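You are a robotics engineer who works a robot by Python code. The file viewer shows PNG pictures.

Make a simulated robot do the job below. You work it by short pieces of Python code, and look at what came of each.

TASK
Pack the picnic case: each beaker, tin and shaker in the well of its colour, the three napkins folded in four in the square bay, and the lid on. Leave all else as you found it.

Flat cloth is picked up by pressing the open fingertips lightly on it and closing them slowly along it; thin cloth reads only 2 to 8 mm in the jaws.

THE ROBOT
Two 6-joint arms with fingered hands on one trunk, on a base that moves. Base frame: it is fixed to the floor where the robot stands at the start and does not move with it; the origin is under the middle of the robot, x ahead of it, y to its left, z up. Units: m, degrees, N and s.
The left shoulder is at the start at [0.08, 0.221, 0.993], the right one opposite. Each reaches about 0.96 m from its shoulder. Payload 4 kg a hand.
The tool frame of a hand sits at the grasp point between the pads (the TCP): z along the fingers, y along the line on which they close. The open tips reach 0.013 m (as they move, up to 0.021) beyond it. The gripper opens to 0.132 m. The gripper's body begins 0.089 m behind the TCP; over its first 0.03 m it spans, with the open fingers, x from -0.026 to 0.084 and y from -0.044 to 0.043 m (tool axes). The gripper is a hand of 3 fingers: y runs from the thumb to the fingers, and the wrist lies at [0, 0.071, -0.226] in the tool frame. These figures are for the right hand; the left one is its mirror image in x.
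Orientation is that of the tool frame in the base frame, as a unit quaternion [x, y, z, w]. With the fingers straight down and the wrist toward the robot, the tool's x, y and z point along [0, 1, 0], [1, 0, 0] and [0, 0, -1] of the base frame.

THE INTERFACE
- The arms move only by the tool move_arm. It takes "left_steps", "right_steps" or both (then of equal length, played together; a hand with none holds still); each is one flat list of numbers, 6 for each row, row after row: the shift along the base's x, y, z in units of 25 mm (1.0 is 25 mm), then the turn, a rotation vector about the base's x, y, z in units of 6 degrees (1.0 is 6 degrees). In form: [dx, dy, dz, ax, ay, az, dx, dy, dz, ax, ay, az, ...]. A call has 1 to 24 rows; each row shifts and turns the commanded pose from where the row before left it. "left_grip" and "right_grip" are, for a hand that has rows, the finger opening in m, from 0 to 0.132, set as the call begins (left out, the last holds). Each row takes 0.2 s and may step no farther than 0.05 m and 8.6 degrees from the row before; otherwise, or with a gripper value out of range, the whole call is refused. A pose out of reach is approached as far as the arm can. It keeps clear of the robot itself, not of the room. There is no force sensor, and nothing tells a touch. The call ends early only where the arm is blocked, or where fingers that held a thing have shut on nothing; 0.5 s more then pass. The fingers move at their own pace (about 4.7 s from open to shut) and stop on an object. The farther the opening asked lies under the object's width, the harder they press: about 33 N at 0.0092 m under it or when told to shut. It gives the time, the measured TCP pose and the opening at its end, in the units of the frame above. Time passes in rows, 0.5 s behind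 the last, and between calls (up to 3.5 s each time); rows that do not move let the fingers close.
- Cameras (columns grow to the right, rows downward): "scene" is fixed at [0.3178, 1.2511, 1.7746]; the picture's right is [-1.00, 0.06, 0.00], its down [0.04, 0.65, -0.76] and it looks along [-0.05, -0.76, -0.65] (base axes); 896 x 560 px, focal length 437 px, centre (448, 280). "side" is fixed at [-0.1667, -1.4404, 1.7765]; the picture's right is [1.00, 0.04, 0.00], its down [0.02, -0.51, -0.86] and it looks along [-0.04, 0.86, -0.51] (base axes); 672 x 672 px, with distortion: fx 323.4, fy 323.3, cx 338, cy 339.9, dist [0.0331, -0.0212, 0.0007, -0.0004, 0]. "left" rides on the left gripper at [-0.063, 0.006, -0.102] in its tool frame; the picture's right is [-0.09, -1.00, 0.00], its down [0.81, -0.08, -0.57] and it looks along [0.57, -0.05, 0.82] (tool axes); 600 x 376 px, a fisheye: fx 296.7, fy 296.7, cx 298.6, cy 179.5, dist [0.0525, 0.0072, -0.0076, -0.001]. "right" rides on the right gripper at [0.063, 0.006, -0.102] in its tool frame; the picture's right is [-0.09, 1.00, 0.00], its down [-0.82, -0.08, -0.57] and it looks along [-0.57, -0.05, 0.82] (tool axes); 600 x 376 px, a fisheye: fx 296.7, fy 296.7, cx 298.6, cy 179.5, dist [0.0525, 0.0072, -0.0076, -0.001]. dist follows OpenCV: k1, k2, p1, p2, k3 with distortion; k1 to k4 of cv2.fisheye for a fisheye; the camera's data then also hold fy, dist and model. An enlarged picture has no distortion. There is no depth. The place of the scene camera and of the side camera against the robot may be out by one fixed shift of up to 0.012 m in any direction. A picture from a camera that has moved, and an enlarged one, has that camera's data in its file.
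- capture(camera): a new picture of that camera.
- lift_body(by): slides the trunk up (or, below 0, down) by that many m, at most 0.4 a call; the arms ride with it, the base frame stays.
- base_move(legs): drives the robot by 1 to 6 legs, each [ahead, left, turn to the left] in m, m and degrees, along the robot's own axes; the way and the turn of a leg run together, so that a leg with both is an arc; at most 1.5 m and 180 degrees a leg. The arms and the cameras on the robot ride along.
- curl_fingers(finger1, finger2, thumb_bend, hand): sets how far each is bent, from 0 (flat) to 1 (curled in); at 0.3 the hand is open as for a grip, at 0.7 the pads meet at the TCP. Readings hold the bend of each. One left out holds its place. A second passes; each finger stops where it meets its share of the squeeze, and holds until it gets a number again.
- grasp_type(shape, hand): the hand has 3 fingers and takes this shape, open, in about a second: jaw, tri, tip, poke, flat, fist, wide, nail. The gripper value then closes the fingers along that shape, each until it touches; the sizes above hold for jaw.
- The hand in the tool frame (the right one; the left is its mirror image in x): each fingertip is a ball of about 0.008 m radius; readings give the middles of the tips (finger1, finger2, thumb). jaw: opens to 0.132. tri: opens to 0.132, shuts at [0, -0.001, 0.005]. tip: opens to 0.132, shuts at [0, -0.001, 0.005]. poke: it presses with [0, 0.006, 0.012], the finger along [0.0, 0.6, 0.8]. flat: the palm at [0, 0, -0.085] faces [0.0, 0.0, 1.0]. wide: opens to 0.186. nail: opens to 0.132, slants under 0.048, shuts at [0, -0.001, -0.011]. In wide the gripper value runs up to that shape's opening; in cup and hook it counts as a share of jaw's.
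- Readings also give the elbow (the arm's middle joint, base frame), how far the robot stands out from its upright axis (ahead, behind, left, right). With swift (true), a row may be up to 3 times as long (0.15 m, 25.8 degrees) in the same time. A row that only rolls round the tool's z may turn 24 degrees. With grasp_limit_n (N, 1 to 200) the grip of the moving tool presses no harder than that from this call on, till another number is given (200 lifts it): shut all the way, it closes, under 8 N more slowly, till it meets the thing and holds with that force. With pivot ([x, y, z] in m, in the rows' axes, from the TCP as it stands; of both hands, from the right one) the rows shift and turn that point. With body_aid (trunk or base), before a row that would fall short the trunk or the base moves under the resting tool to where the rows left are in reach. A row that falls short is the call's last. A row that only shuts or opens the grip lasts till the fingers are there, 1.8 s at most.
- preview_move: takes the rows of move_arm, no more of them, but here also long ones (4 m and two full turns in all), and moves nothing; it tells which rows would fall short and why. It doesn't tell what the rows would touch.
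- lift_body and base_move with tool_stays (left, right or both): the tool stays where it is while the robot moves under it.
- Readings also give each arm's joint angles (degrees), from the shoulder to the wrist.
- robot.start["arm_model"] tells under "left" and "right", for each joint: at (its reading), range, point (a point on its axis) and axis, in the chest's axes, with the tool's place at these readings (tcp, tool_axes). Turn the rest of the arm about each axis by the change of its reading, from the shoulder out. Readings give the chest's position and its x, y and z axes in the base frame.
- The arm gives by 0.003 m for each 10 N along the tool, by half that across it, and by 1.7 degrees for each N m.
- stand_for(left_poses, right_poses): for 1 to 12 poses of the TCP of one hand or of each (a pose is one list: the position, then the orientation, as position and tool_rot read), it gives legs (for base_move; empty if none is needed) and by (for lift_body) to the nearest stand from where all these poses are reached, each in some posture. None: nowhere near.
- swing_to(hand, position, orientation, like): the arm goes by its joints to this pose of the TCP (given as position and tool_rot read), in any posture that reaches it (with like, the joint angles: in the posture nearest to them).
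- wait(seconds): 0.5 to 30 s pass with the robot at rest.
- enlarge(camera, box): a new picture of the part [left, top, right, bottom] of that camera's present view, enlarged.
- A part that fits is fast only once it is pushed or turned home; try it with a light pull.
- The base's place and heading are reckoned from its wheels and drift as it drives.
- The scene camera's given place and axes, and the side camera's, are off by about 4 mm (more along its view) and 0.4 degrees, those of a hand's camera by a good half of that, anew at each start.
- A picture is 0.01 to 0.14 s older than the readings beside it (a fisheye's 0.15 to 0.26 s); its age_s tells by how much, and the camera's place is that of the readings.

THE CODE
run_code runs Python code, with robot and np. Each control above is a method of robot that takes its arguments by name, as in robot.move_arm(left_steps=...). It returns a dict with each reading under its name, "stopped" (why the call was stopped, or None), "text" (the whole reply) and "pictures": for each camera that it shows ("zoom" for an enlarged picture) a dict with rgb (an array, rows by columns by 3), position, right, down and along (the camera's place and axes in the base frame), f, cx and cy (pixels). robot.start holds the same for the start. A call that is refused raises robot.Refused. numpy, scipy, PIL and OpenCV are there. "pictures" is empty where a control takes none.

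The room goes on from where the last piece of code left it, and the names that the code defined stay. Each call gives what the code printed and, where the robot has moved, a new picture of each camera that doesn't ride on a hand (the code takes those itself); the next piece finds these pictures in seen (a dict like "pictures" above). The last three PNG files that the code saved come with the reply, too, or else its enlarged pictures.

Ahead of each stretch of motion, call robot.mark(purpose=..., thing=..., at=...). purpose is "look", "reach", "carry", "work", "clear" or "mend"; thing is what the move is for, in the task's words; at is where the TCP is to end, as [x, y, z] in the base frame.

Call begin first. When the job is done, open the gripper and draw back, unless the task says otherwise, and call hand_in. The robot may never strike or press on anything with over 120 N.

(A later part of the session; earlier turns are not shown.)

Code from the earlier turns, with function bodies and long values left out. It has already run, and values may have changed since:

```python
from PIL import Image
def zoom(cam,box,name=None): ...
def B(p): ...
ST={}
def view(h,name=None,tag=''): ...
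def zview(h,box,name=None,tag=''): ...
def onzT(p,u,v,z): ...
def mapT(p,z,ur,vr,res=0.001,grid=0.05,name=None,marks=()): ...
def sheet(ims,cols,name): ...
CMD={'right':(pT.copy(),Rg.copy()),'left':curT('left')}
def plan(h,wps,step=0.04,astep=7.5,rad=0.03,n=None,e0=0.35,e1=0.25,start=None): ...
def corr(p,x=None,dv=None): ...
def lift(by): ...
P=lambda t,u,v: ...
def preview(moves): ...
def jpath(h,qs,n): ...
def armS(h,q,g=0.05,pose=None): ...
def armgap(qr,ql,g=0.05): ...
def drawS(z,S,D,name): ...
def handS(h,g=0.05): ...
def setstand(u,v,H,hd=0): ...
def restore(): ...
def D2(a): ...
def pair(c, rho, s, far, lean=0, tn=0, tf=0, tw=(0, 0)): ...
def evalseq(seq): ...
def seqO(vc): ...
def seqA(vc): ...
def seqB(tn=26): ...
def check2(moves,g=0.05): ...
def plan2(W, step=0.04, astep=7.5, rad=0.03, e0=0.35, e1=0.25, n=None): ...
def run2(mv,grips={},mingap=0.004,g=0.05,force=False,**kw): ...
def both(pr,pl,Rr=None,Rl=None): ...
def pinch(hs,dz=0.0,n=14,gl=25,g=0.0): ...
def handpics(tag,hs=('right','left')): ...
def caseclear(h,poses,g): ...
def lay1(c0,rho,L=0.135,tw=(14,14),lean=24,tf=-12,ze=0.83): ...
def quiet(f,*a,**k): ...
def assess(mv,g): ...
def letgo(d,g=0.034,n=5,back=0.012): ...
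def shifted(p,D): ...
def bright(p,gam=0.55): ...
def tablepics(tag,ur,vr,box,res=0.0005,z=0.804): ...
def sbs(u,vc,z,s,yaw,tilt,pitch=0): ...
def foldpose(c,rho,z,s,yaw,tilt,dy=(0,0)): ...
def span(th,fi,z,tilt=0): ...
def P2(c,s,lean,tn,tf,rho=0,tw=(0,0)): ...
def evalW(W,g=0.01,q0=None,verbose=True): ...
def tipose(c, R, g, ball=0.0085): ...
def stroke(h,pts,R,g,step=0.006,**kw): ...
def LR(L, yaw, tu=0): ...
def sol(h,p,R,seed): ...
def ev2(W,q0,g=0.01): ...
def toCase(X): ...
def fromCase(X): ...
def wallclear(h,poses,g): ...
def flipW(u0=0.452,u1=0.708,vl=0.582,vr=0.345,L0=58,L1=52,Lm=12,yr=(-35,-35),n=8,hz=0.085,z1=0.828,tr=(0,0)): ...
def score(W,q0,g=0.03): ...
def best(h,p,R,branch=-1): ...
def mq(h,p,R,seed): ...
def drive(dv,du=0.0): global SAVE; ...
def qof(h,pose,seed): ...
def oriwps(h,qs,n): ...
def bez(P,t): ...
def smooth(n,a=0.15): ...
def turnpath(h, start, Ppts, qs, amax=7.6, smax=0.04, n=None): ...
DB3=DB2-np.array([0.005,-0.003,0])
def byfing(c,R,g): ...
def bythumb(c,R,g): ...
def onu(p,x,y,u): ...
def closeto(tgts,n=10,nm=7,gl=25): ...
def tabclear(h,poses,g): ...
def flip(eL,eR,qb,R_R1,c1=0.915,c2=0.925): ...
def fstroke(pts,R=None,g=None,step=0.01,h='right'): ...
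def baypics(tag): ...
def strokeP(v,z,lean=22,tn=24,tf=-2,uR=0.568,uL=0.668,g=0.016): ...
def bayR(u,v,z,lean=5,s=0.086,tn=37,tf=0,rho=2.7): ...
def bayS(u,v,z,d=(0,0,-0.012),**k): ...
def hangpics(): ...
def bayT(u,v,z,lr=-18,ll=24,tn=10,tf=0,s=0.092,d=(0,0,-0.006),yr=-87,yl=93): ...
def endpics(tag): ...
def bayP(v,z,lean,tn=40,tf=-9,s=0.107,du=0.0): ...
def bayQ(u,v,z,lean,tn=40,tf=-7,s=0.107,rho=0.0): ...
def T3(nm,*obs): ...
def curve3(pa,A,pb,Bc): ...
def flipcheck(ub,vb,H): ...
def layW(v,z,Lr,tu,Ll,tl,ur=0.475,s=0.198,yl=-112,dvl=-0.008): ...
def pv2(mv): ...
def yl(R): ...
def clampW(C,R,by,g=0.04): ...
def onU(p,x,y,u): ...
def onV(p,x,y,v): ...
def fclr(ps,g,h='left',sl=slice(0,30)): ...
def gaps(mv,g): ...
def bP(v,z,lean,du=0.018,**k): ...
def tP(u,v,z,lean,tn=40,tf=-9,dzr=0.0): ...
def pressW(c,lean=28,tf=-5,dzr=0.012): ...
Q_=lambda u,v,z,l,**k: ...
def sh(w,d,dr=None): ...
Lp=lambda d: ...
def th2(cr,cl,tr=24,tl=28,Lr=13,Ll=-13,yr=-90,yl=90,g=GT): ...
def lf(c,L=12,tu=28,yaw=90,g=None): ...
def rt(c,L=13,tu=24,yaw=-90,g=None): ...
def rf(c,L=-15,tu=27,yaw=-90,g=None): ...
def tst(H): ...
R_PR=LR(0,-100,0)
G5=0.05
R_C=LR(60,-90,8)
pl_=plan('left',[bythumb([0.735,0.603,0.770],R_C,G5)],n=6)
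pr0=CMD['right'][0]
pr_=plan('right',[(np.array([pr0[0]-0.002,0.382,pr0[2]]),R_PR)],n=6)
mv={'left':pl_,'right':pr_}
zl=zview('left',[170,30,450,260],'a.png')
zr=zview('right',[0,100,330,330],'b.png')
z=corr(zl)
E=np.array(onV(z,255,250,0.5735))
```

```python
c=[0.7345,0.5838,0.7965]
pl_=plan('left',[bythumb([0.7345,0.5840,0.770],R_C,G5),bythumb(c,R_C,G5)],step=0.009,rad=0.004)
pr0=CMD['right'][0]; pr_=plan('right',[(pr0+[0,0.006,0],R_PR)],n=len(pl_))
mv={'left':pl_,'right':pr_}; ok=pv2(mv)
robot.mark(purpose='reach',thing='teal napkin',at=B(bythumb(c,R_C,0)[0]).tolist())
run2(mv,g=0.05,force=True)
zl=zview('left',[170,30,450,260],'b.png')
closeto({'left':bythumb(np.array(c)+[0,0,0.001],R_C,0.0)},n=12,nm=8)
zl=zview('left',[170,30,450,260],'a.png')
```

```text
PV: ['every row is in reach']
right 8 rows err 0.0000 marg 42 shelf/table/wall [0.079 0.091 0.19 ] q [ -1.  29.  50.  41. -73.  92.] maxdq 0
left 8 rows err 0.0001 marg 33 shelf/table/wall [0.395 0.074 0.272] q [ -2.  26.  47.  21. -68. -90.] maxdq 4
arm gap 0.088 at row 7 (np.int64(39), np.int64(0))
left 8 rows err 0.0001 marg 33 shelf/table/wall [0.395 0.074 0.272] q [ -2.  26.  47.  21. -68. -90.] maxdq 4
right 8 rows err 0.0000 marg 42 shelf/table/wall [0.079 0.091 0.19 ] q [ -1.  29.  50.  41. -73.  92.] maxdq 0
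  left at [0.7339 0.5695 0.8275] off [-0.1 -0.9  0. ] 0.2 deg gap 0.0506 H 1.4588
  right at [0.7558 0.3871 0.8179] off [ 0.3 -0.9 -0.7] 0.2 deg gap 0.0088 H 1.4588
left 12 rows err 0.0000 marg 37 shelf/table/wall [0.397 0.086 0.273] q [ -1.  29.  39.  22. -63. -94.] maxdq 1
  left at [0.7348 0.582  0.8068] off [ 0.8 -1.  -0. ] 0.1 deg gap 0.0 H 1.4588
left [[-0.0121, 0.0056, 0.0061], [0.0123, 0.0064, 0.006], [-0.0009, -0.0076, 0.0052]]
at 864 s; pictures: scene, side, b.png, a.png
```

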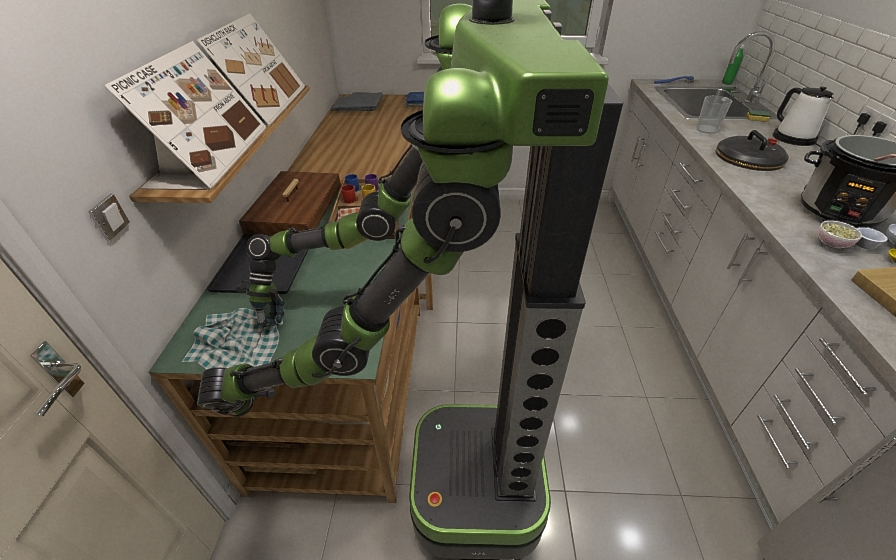

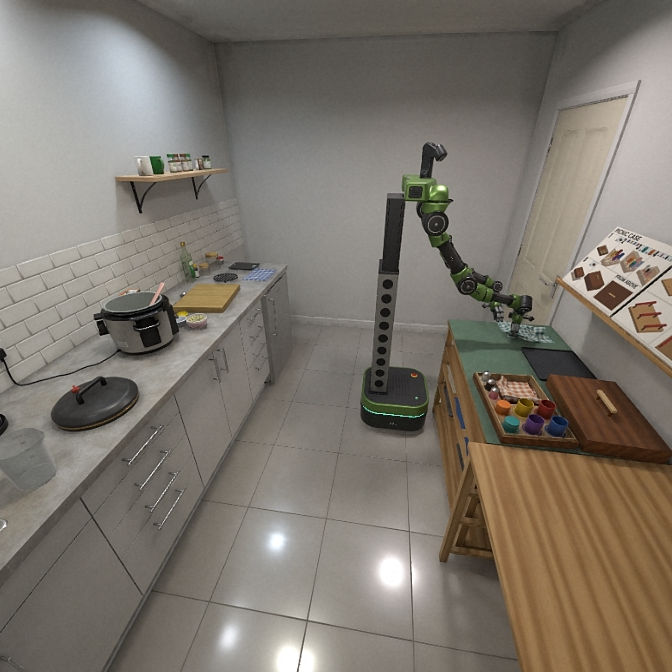

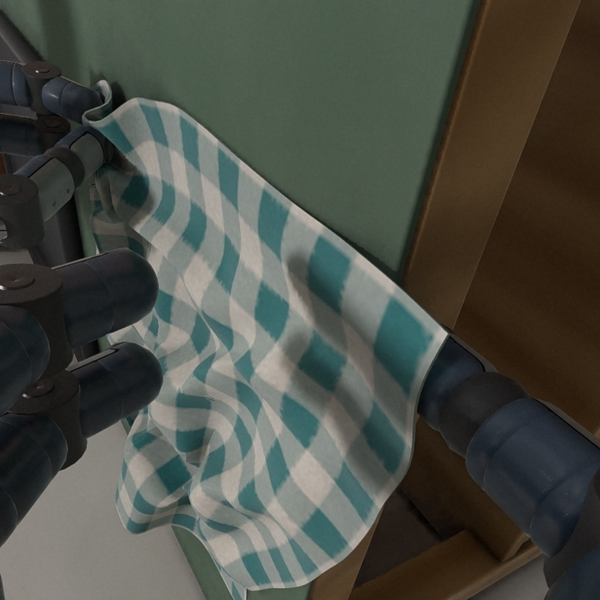

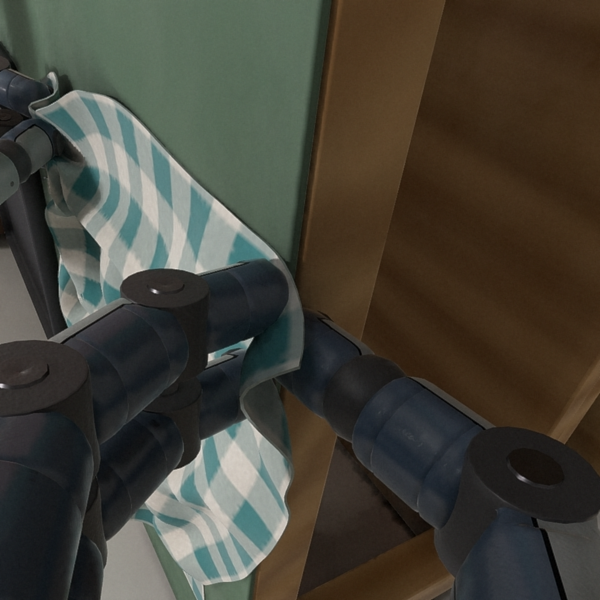

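```python
SP=0.196
def hp(u,z,tr,tl,v=0.583,Ll=60,Lr=0,dur=0.008,dzr=0.004,yr=-95): return {'left':(np.array([u,v,z]),LR(Ll,-90,tl)),'right':(np.array([u+dur,v-SP,z+dzr]),LR(Lr,yr,tr))}
q0={h:np.array(ST[h+'_joint angles']) for h in CMD}
for H in (1.459,1.52):
    setstand(0.1157,0.5109,H,1.6); print(H)
    ev2([hp(0.735,0.9,10,10,dur=0.018),hp(0.73,1.0,22,15),hp(0.72,1.125,32,20),hp(0.69,1.06,28,18),hp(0.58,0.95,18,10),hp(0.50,0.87,10,5),hp(0.445,0.815,5,0)],q0,0.0)
    restore()
```

```text
1.459
l e0.000 m34 [-1, 21, 67, 20, -81, -85] c[0.39, 0.15, 0.28] r e0.000 m32 [-1, 20, 77, 39, -83, 94] c[0.09, 0.17, 0.21] gap 0.132 39 15
l e0.000 m21 [-1, 17, 89, 19, -94, -75] c[0.37, 0.23, 0.29] r e0.000 m27 [-1, 13, 102, 38, -87, 98] c[0.09, 0.24, 0.25] gap 0.129 39 15
l e0.000 m5 [-2, 19, 108, 19, -110, -65] c[0.36, 0.29, 0.31] r e0.000 m20 [-2, 15, 119, 38, -94, 104] c[0.12, 0.24, 0.28] gap 0.128 39 15
l e0.000 m11 [-2, 12, 106, 19, -103, -69] c[0.38, 0.28, 0.34] r e0.000 m24 [-2, 7, 118, 38, -91, 101] c[0.13, 0.24, 0.3] gap 0.128 39 15
l e0.000 m20 [-1, -4, 107, 20, -95, -80] c[0.45, 0.19, 0.43] r e0.000 m27 [-3, -9, 119, 38, -86, 99] c[0.23, 0.22, 0.39] gap 0.130 39 15
l e0.000 m28 [0, -13, 102, 20, -86, -89] c[0.51, 0.13, 0.5] r e0.000 m31 [-4, -18, 115, 39, -81, 96] c[0.32, 0.14, 0.46] gap 0.132 39 15
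l e0.000 m34 [0, -17, 96, 20, -81, -96] c[0.54, 0.09, 0.53] r e0.000 m37 [-4, -23, 110, 40, -77, 93] c[0.38, 0.09, 0.5] gap 0.132 39 0
1.52
l e0.000 m45 [-1, 24, 52, 21, -69, -89] c[0.39, 0.15, 0.28] r e0.000 m40 [-1, 21, 66, 41, -75, 87] c[0.09, 0.17, 0.21] gap 0.132 39 15
l e0.000 m30 [-1, 16, 80, 19, -85, -78] c[0.37, 0.23, 0.29] r e0.000 m35 [-1, 11, 94, 39, -79, 92] c[0.09, 0.27, 0.25] gap 0.129 39 15
l e0.000 m14 [-2, 15, 102, 18, -101, -68] c[0.36, 0.34, 0.31] r e0.000 m28 [-2, 9, 114, 38, -87, 97] c[0.12, 0.3, 0.28] gap 0.128 39 15
l e0.000 m21 [-2, 9, 99, 18, -94, -72] c[0.38, 0.29, 0.34] r e0.000 m32 [-2, 4, 112, 38, -83, 95] c[0.13, 0.3, 0.3] gap 0.128 39 15
l e0.000 m29 [-1, -4, 97, 20, -85, -84] c[0.45, 0.19, 0.43] r e0.000 m36 [-3, -10, 110, 39, -78, 92] c[0.23, 0.22, 0.39] gap 0.130 39 15
l e0.000 m38 [0, -11, 90, 21, -77, -92] c[0.5, 0.13, 0.5] r e0.000 m41 [-4, -17, 104, 40, -73, 89] c[0.32, 0.14, 0.46] gap 0.132 39 15
l e0.000 m43 [0, -13, 82, 21, -71, -99] c[0.54, 0.09, 0.53] r e0.000 m45 [-4, -21, 98, 42, -69, 87] c[0.38, 0.09, 0.5] gap 0.132 39 0
at 864 s; pictures: none, as the robot has not moved
```

```python
robot.mark(purpose='carry',thing='teal napkin',at=B([0.72,0.583,1.125]).tolist())
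lift(0.08); SAVE={k:ST[k] for k in ('chest position','chest axes')}
print({h:ST[h+'_finger_gap'] for h in CMD})
W=[hp(0.73,1.0,20,15,dur=0.014),hp(0.715,1.13,32,20)]
mv=plan2(W,step=0.03); ok=pv2(mv); check2(mv,0.0)
A=[view(h,None,'teal11') for h in ('right','left')]; sheet([Image.fromarray(a_['rgb']) for a_ in A],2,'a.png')
```

```text
right off [ 0.9 -0.8 -1. ]
left off [ 0.4 -0.8 -1.2]
{'right': 0.0088, 'left': 0.0}
PV: ['every row is in reach']
right 11 rows err 0.0001 marg 30 shelf/table/wall [0.06  0.183 0.195] q [ -2.   8. 114.  38. -85.  96.] maxdq 10
left 11 rows err 0.0000 marg 16 shelf/table/wall [0.359 0.149 0.275] q [ -2.  13. 102.  18. -99. -69.] maxdq 9
arm gap 0.128 at row 10 (np.int64(39), np.int64(15))
at 865 s; pictures: scene, side, a.png
```

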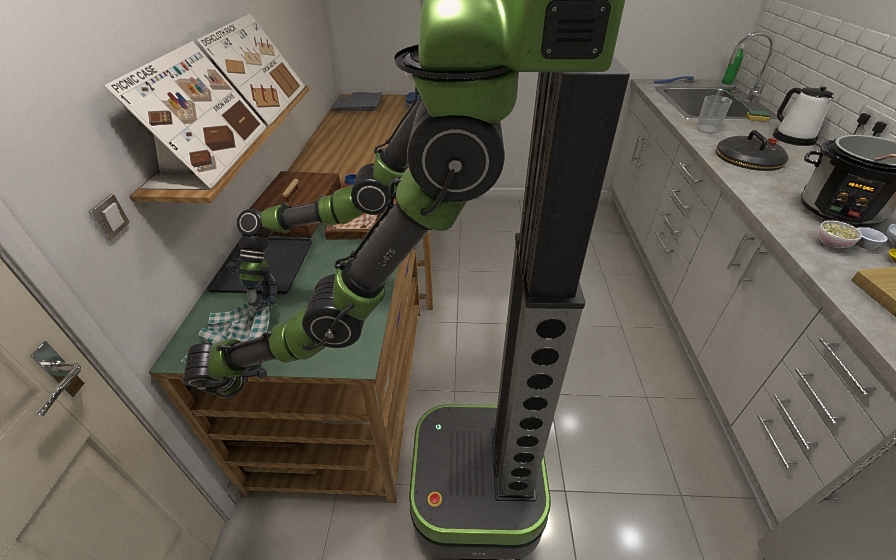

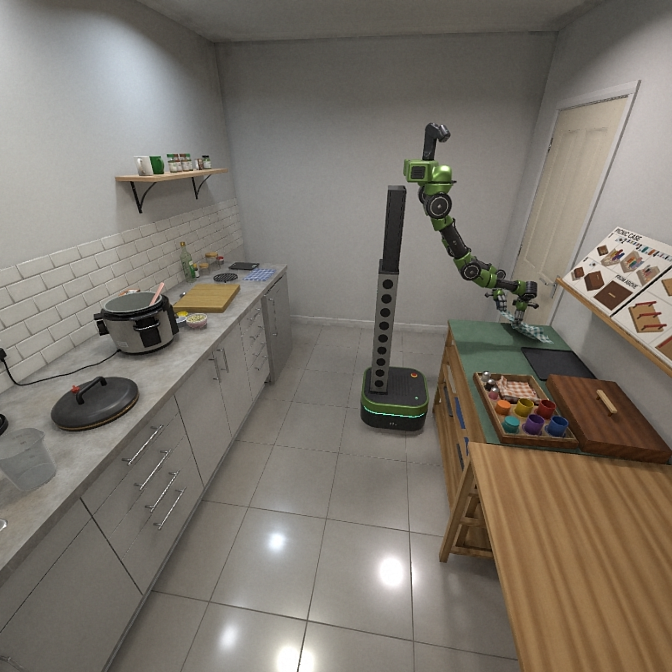

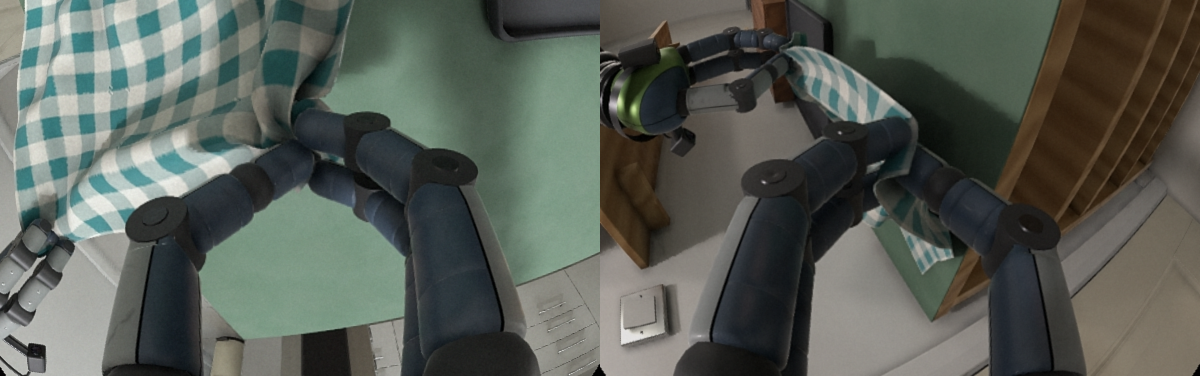

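```python
run2(mv,g=0.0)
A=[view(h,None,'teal12') for h in ('right','left')]; sheet([Image.fromarray(a_['rgb']) for a_ in A],2,'a.png')
zt=zoom('scene',[180,230,340,390],'b.png'); zd=zoom('side',[470,250,560,350],'c.png')
```

```text
right 11 rows err 0.0001 marg 30 shelf/table/wall [0.06  0.183 0.195] q [ -2.   8. 114.  38. -85.  96.] maxdq 10
left 11 rows err 0.0000 marg 16 shelf/table/wall [0.359 0.149 0.275] q [ -2.  13. 102.  18. -99. -69.] maxdq 9
arm gap 0.128 at row 10 (np.int64(39), np.int64(15))
left 11 rows err 0.0000 marg 16 shelf/table/wall [0.359 0.149 0.275] q [ -2.  13. 102.  18. -99. -69.] maxdq 9
right 11 rows err 0.0001 marg 30 shelf/table/wall [0.06  0.183 0.195] q [ -2.   8. 114.  38. -85.  96.] maxdq 10
  left at [0.7149 0.5824 1.1299] off [-0.1 -0.6 -0.1] 0.4 deg gap 0.0 H 1.539
  right at [0.7236 0.3865 1.1335] off [ 0.6 -0.5 -0.5] 0.2 deg gap 0.0088 H 1.539
at 870 s; pictures: scene, side, a.png, b.png, c.png
```

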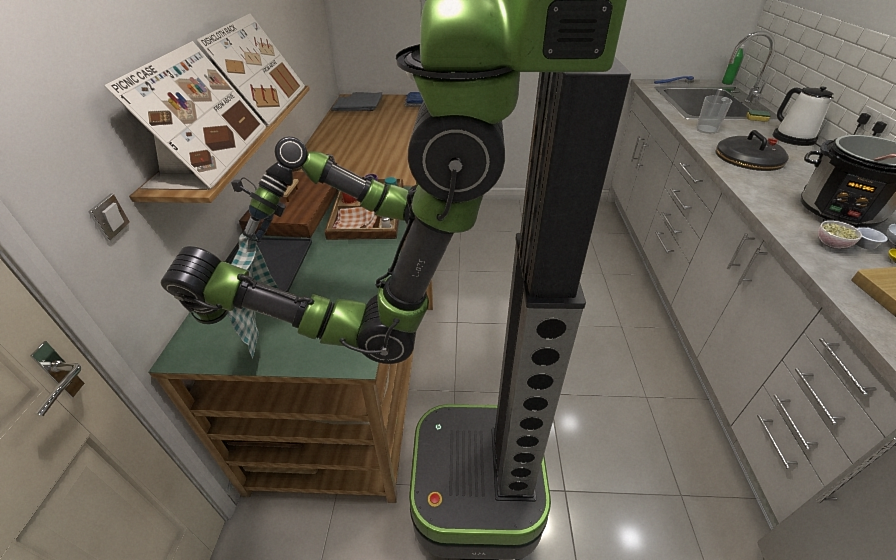

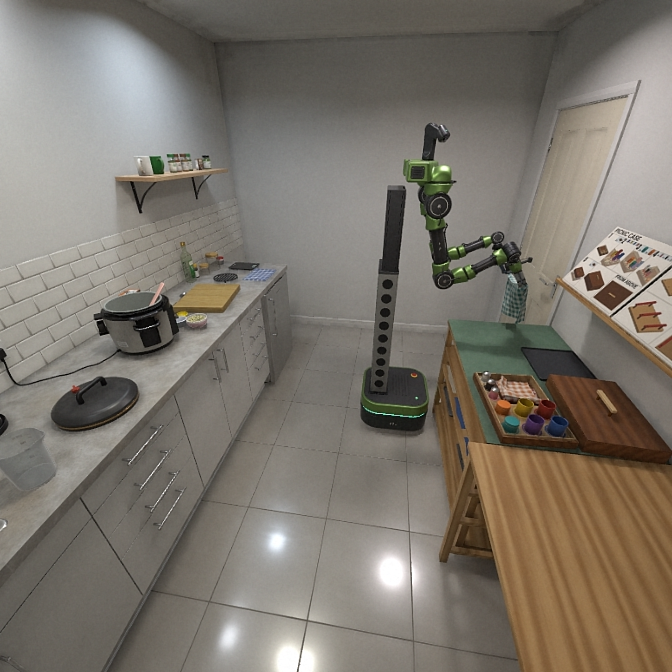

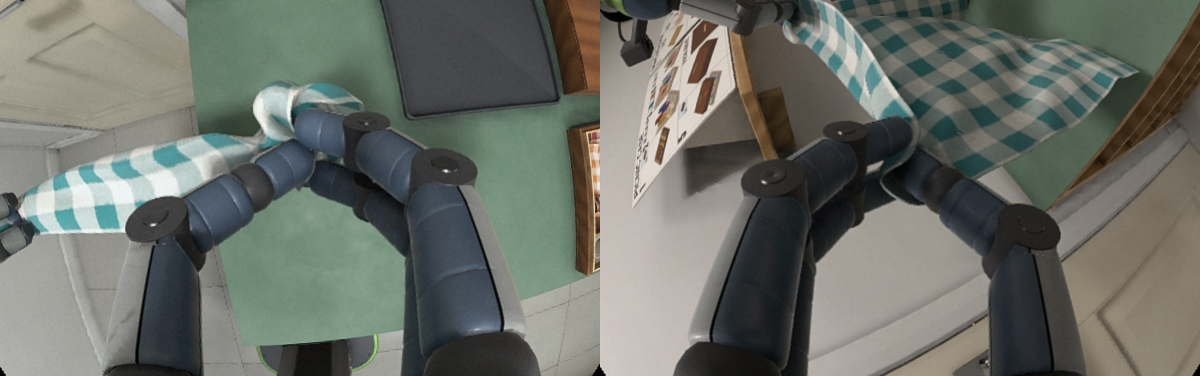

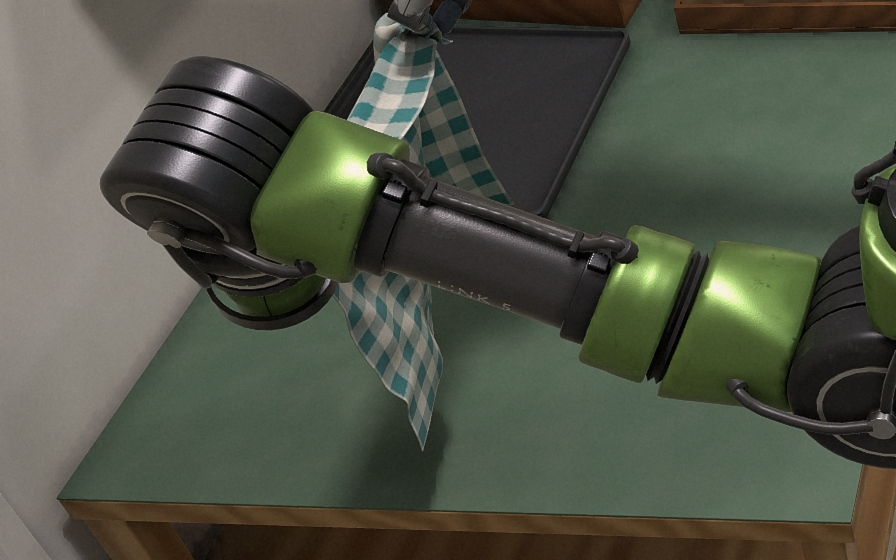

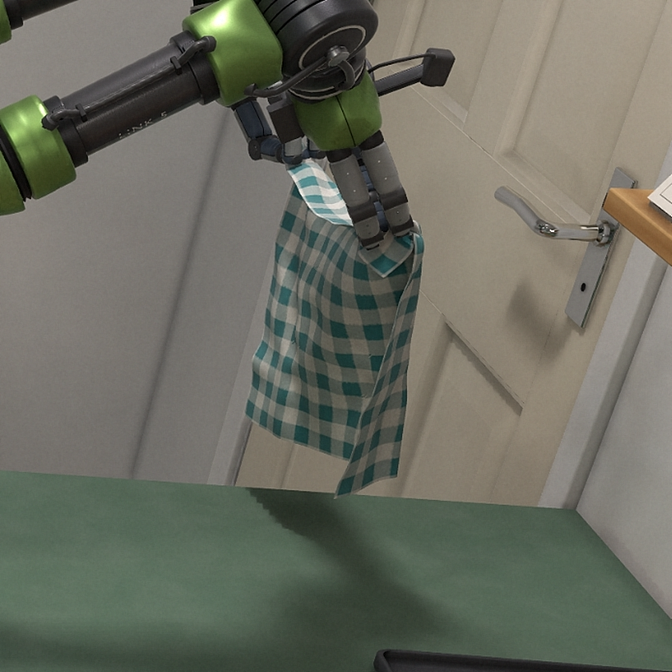

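```python
zl=zview('left',[200,0,560,200],'a.png'); zr=zview('right',[230,60,400,180],'b.png')
zt=zoom('scene',[215,225,300,365],'c.png')
```

```text
at 870 s; pictures: a.png, b.png, c.png
```

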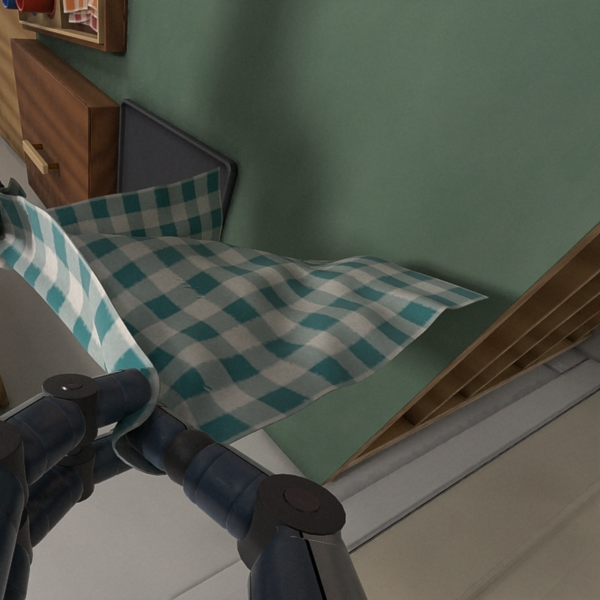

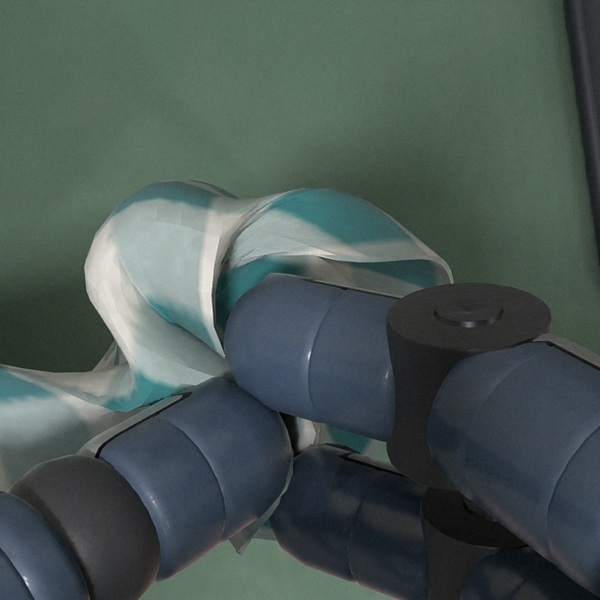

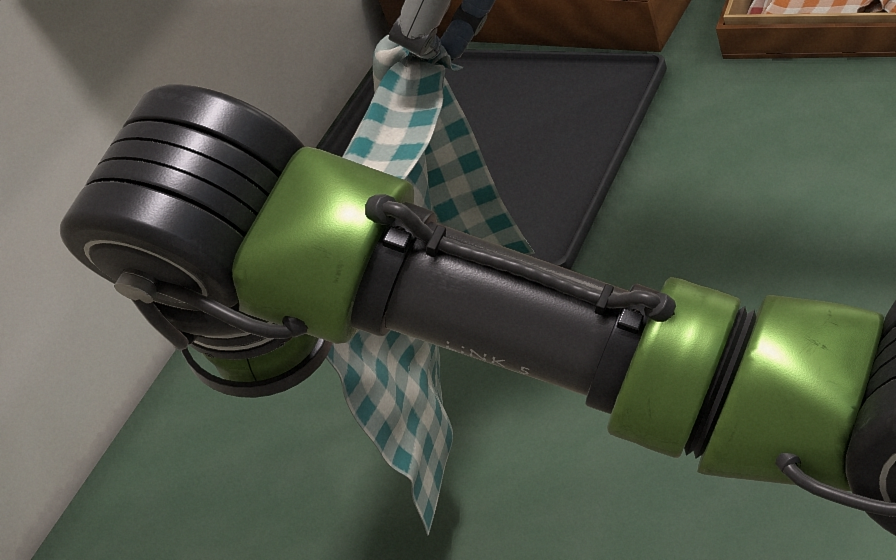

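```python
z=corr(zl); sS=shifted(zt,DB3)
T3('BL',(z,487,297),(sS,429,533)); T3('BL3',(z,487,297),(sS,429,533),(zd,247,415))
T3('BR',(z,219,168),(zd,337,496)); T3('bend',(z,221,241),(zd,398,477)); 
T3('top',(corr(A[1]),190,22),(zd,358,228))
```

```text
BL [0.7209 0.58   0.8948] [0.0002, 0.0002]
BL3 [0.7326 0.5704 0.8773] [0.0073, 0.0038, 0.0069]
BR [0.7372 0.3354 0.9104] [0.005, 0.005]
bend [0.7909 0.3658 0.9148] [0.0089, 0.0089]
top [0.7264 0.4061 1.1309] [0.0055, 0.0055]
at 870 s; pictures: none, as the robot has not moved
```

```python
robot.mark(purpose='carry',thing='teal napkin',at=B([0.73,0.587,1.055]).tolist())
W=[hp(0.73,1.095,22,16,v=0.587,yr=-62,dur=0.0)]
mv=plan2(W,step=0.02,astep=6); ok=pv2(mv); run2(mv,g=0.0)
lift(-0.04); SAVE={k:ST[k] for k in ('chest position','chest axes')}
zl=zview('left',[200,0,560,200],'a.png'); zt=zoom('scene',[205,225,300,385],'b.png'); zd=zoom('side',[480,265,560,345],'c.png')
```

```text
PV: ['every row is in reach']
right 8 rows err 0.0000 marg 5 shelf/table/wall [0.116 0.315 0.262] q [  -3.   19.   99.   37. -110.   75.] maxdq 4
left 8 rows err 0.0001 marg 16 shelf/table/wall [0.358 0.325 0.293] q [ -1.  17.  92.  19. -96. -74.] maxdq 2
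arm gap 0.128 at row 0 (np.int64(39), np.int64(15))
left 8 rows err 0.0001 marg 16 shelf/table/wall [0.358 0.325 0.293] q [ -1.  17.  92.  19. -96. -74.] maxdq 2
right 8 rows err 0.0000 marg 5 shelf/table/wall [0.116 0.315 0.262] q [  -3.   19.   99.   37. -110.   75.] maxdq 4
  left at [0.7303 0.5862 1.0955] off [ 0.3 -0.8  0.5] 0.3 deg gap 0.0 H 1.539
  right at [0.7304 0.3905 1.0983] off [ 0.4 -0.5 -0.7] 0.2 deg gap 0.0079 H 1.539
right off [ 0.1 -0.4  0.6]
left off [ 0.3 -1.1  1. ]
at 874 s; pictures: scene, side, a.png, b.png, c.png
```

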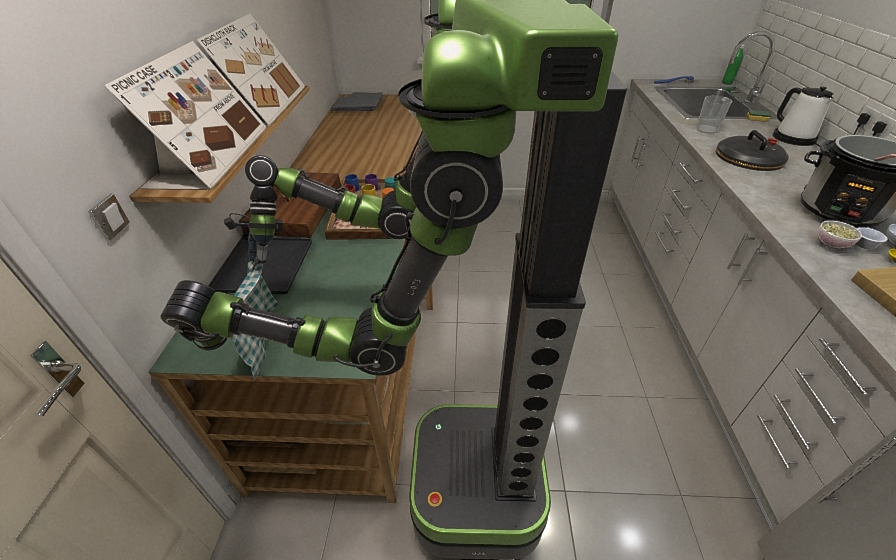

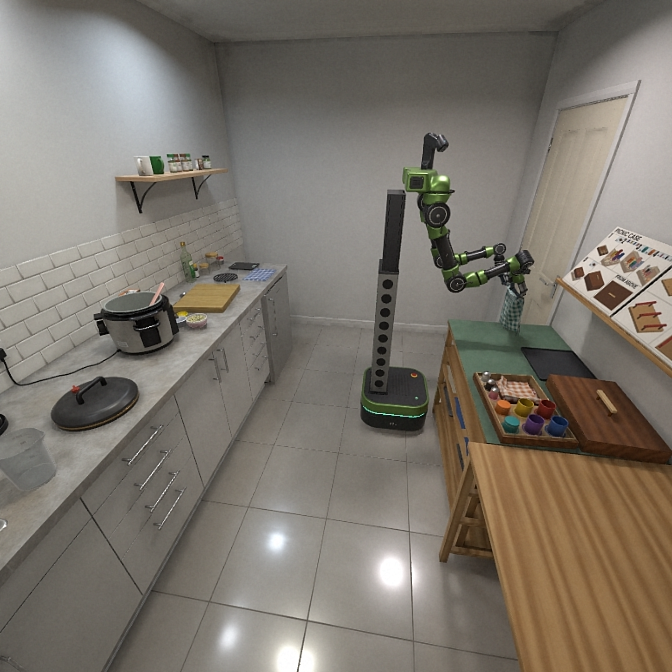

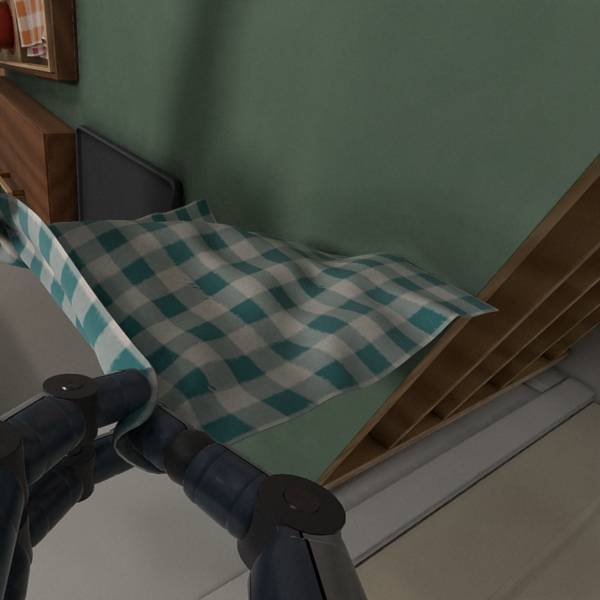

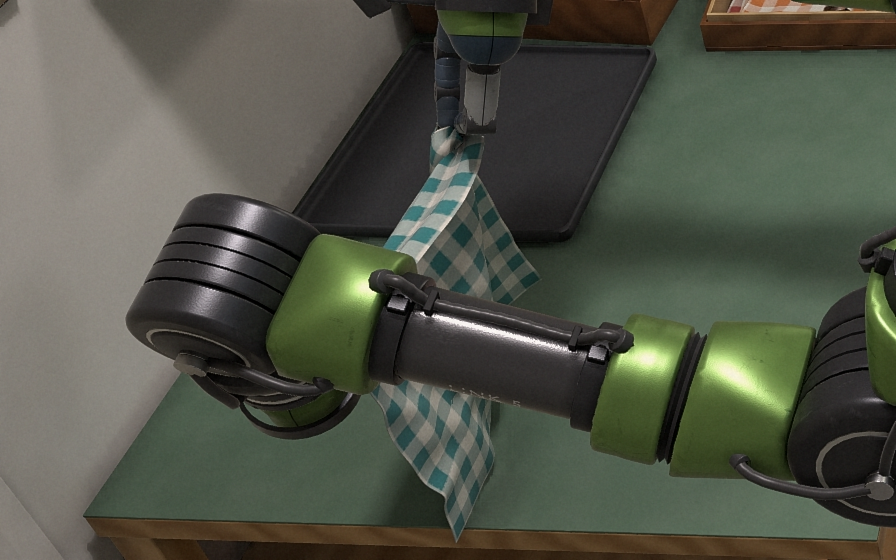

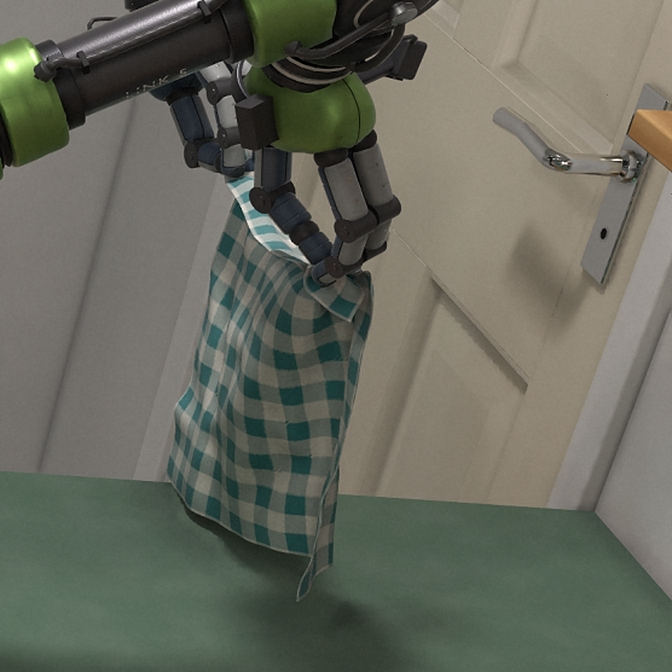

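```python
z=corr(zl); sS=shifted(zt,DB3)
T3('BL',(z,497,310),(sS,458,541)); T3('BR',(z,205,199),(sS,538,275)); T3('BRs',(sS,538,275),(zd,298,602)); T3('kinkL',(z,458,316),(sS,444,495))
print({h:CMD[h][0].round(3) for h in CMD})
q0={h:np.array(ST[h+'_joint angles']) for h in CMD}
W=[hp(0.715,1.025,24,14,v=0.586,yr=-66,dur=0.0),hp(0.66,0.985,24,12,v=0.586,yr=-72,dur=0.003),hp(0.575,0.925,18,9,v=0.586,yr=-82,dur=0.008)]
ev2(W+[hp(0.50,0.87,10,5,v=0.586,yr=-92)],q0,0.0);
```

```text
BL [0.7307 0.5934 0.8228] [0.0005, 0.0005]
BR [0.7614 0.3129 0.8239] [0.0048, 0.0048]
BRs [0.7581 0.3205 0.8374] [0.0003, 0.0003]
kinkL [0.722  0.5955 0.8814] [0.0006, 0.0006]
{'right': array([0.73 , 0.391, 1.059]), 'left': array([0.73 , 0.587, 1.055])}
l e0.000 m21 [-1, 15, 90, 19, -93, -77] c[0.37, 0.26, 0.3] r e0.000 m12 [-3, 13, 101, 37, -103, 74] c[0.13, 0.28, 0.28] gap 0.132 39 15
l e0.000 m23 [0, 7, 94, 19, -91, -80] c[0.4, 0.22, 0.35] r e0.000 m19 [-3, 3, 106, 37, -95, 76] c[0.17, 0.25, 0.33] gap 0.130 39 15
l e0.000 m29 [0, -5, 97, 20, -86, -85] c[0.46, 0.17, 0.43] r e0.000 m28 [-3, -9, 109, 38, -86, 83] c[0.25, 0.2, 0.4] gap 0.130 39 15
l e0.000 m34 [1, -12, 95, 20, -80, -91] c[0.51, 0.13, 0.5] r e0.000 m37 [-4, -17, 108, 40, -78, 90] c[0.32, 0.14, 0.46] gap 0.131 39 15
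at 874 s; pictures: none, as the robot has not moved
```

```python
W=[hp(0.692,1.018,24,14,v=0.586,yr=-66,dur=0.0),hp(0.625,0.958,22,11,v=0.586,yr=-74,dur=0.003),hp(0.54,0.895,15,8,v=0.586,yr=-86,dur=0.008),hp(0.475,0.858,8,4,v=0.586,yr=-94,dur=0.010)]
mv=plan2(W,step=0.018); ok=pv2(mv); print(len(mv['left']))
if ok:
    robot.mark(purpose='carry',thing='teal napkin',at=B(W[-1]['left'][0]).tolist())
    run2(mv,g=0.0)
    A=[view(h,None,'teal13') for h in ('right','left')]; sheet([Image.fromarray(a_['rgb']) for a_ in A],2,'a.png')
    zt=zoom('scene',[245,295,385,400],'b.png'); zd=zoom('side',[445,295,535,355],'c.png')
```

```text
PV: ['every row is in reach']
21
right 21 rows err 0.0001 marg 6 shelf/table/wall [0.12  0.133 0.269] q [ -5. -20. 108.  40. -76.  92.] maxdq 3
left 21 rows err 0.0001 marg 19 shelf/table/wall [0.365 0.12  0.298] q [  1. -15.  95.  20. -79. -93.] maxdq 2
arm gap 0.130 at row 11 (np.int64(39), np.int64(15))
left 21 rows err 0.0001 marg 19 shelf/table/wall [0.365 0.12  0.298] q [  1. -15.  95.  20. -79. -93.] maxdq 2
right 21 rows err 0.0001 marg 6 shelf/table/wall [0.12  0.133 0.269] q [ -5. -20. 108.  40. -76.  92.] maxdq 3
  left at [0.4754 0.585  0.8583] off [ 0.4 -1.   0.3] 0.3 deg gap 0.0 H 1.4988
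  right at [0.4851 0.39   0.8624] off [0.1 0.  0.4] 0.1 deg gap 0.0048 H 1.4988
at 879 s; pictures: scene, side, a.png, b.png, c.png
```

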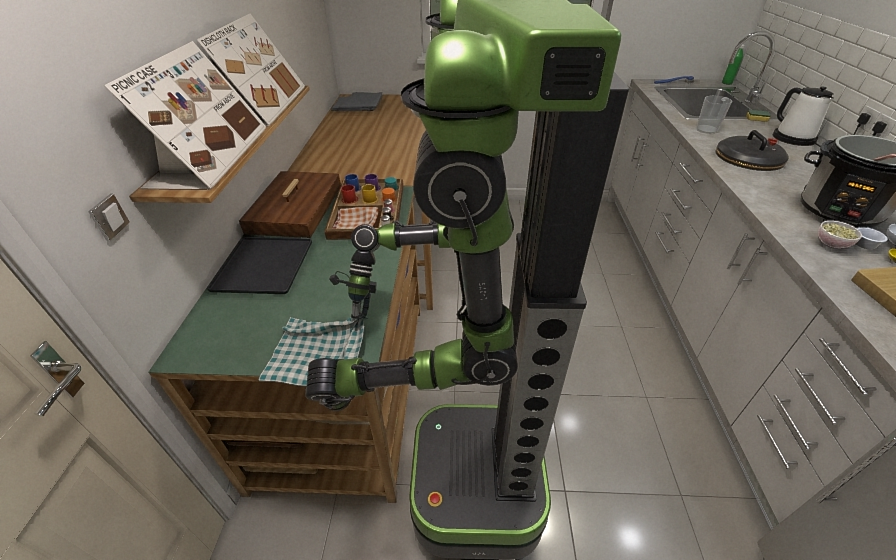

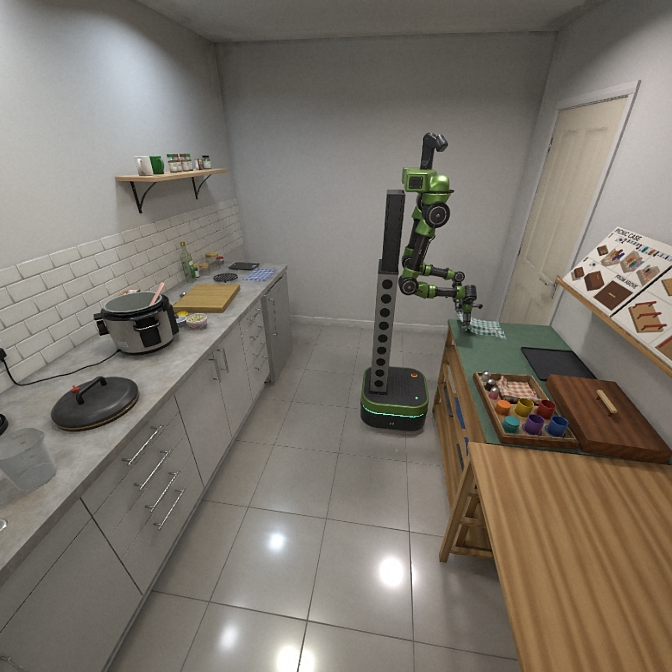

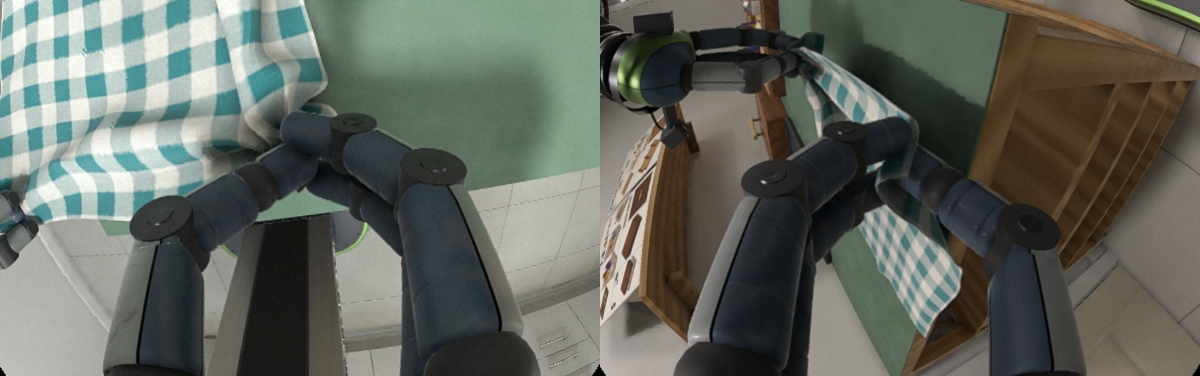

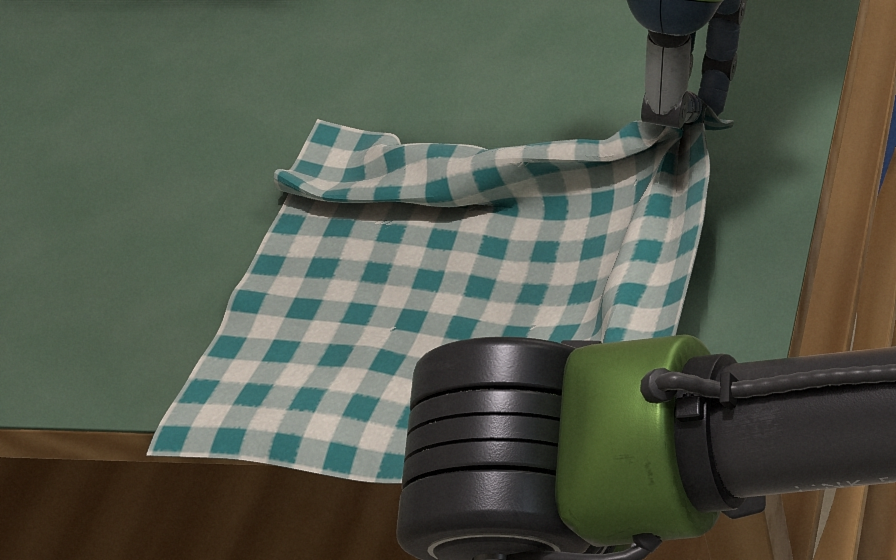

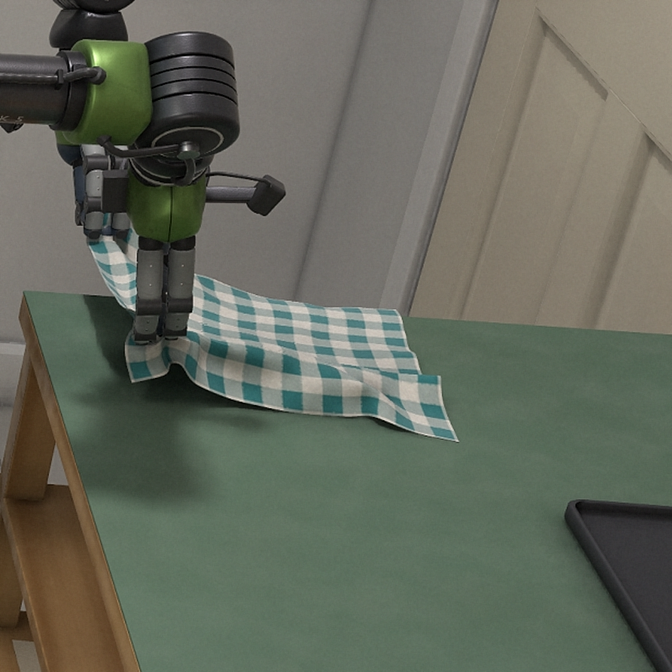

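```python
sS=shifted(zt,DB3)
for nm,(x,y,z_) in dict(BL=(147,455,0.797),BR=(317,120,0.803),edge=(100,431,0.80),edge2=(150,432,0.80),hemx=(163,432,0.802),ridge0=(285,196,0.803),midL=(400,483,0.795),rh=(398,136,0.803)).items(): print(nm,onzT(sS,x,y,z_).round(4))
mapT(sS,0.803,(0.40,0.78),(0.28,0.62),res=0.0005,grid=0.02,name='b.png');
zl=zview('left',[250,170,400,376],'a.png')
```

```text
BL [0.7353 0.5769 0.797 ]
BR [0.7199 0.3455 0.803 ]
edge [0.763  0.5654 0.8   ]
edge2 [0.7373 0.565  0.8   ]
hemx [0.7296 0.5662 0.802 ]
ridge0 [0.7193 0.4049 0.803 ]
midL [0.6031 0.5871 0.795 ]
rh [0.6693 0.3563 0.803 ]
at 879 s; pictures: b.png, a.png
```

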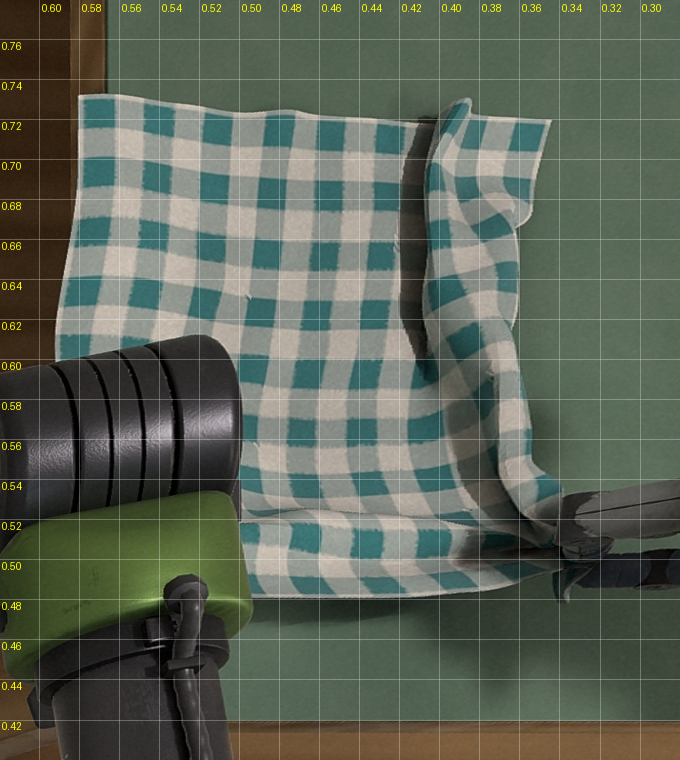

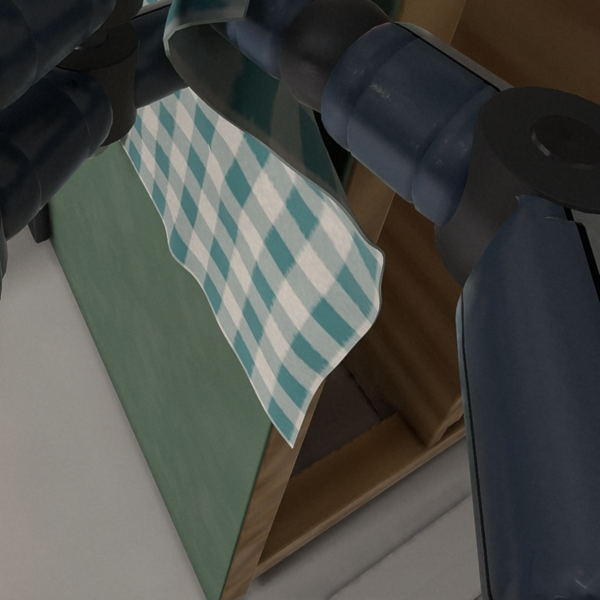

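```python
W=[hp(0.452,0.832,6,2,v=0.586,yr=-95,dur=0.010,dzr=0.008),hp(0.440,0.812,5,0,v=0.586,yr=-95,dur=0.012,dzr=0.014)]
mv=plan2(W,step=0.012); ok=pv2(mv); print(tabclear('left',mv['left'],0.0),tabclear('right',mv['right'],0.0))
if ok:
    robot.mark(purpose='carry',thing='teal napkin',at=B(W[-1]['left'][0]).tolist())
    run2(mv,g=0.0)
    zr=zview('right',[150,0,450,280],'a.png')
    zt=zoom('scene',[245,295,385,400],'b.png'); zd=zoom('side',[445,305,515,350],'c.png')
```

```text
PV: ['every row is in reach']
[0.036, 0.029, 0.021, 0.013, 0.008, 0.005, 0.004] [0.041, 0.035, 0.028, 0.021, 0.015, 0.012, 0.009]
right 7 rows err 0.0001 marg 39 shelf/table/wall [0.352 0.098 0.477] q [ -5. -22. 103.  41. -72.  91.] maxdq 1
left 7 rows err 0.0001 marg 37 shelf/table/wall [0.526 0.092 0.52 ] q [  1. -15.  87.  21. -74. -99.] maxdq 2
arm gap 0.133 at row 0 (np.int64(39), np.int64(15))
left 7 rows err 0.0001 marg 37 shelf/table/wall [0.526 0.092 0.52 ] q [  1. -15.  87.  21. -74. -99.] maxdq 2
right 7 rows err 0.0001 marg 39 shelf/table/wall [0.352 0.098 0.477] q [ -5. -22. 103.  41. -72.  91.] maxdq 1
  left at [0.4402 0.5856 0.8122] off [ 0.2 -0.4  0.2] 0.2 deg gap 0.0 H 1.4988
  right at [0.4517 0.3895 0.8263] off [-0.3 -0.5  0.3] 0.2 deg gap 0.0048 H 1.4988
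at 882 s; pictures: scene, side, a.png, b.png, c.png
```

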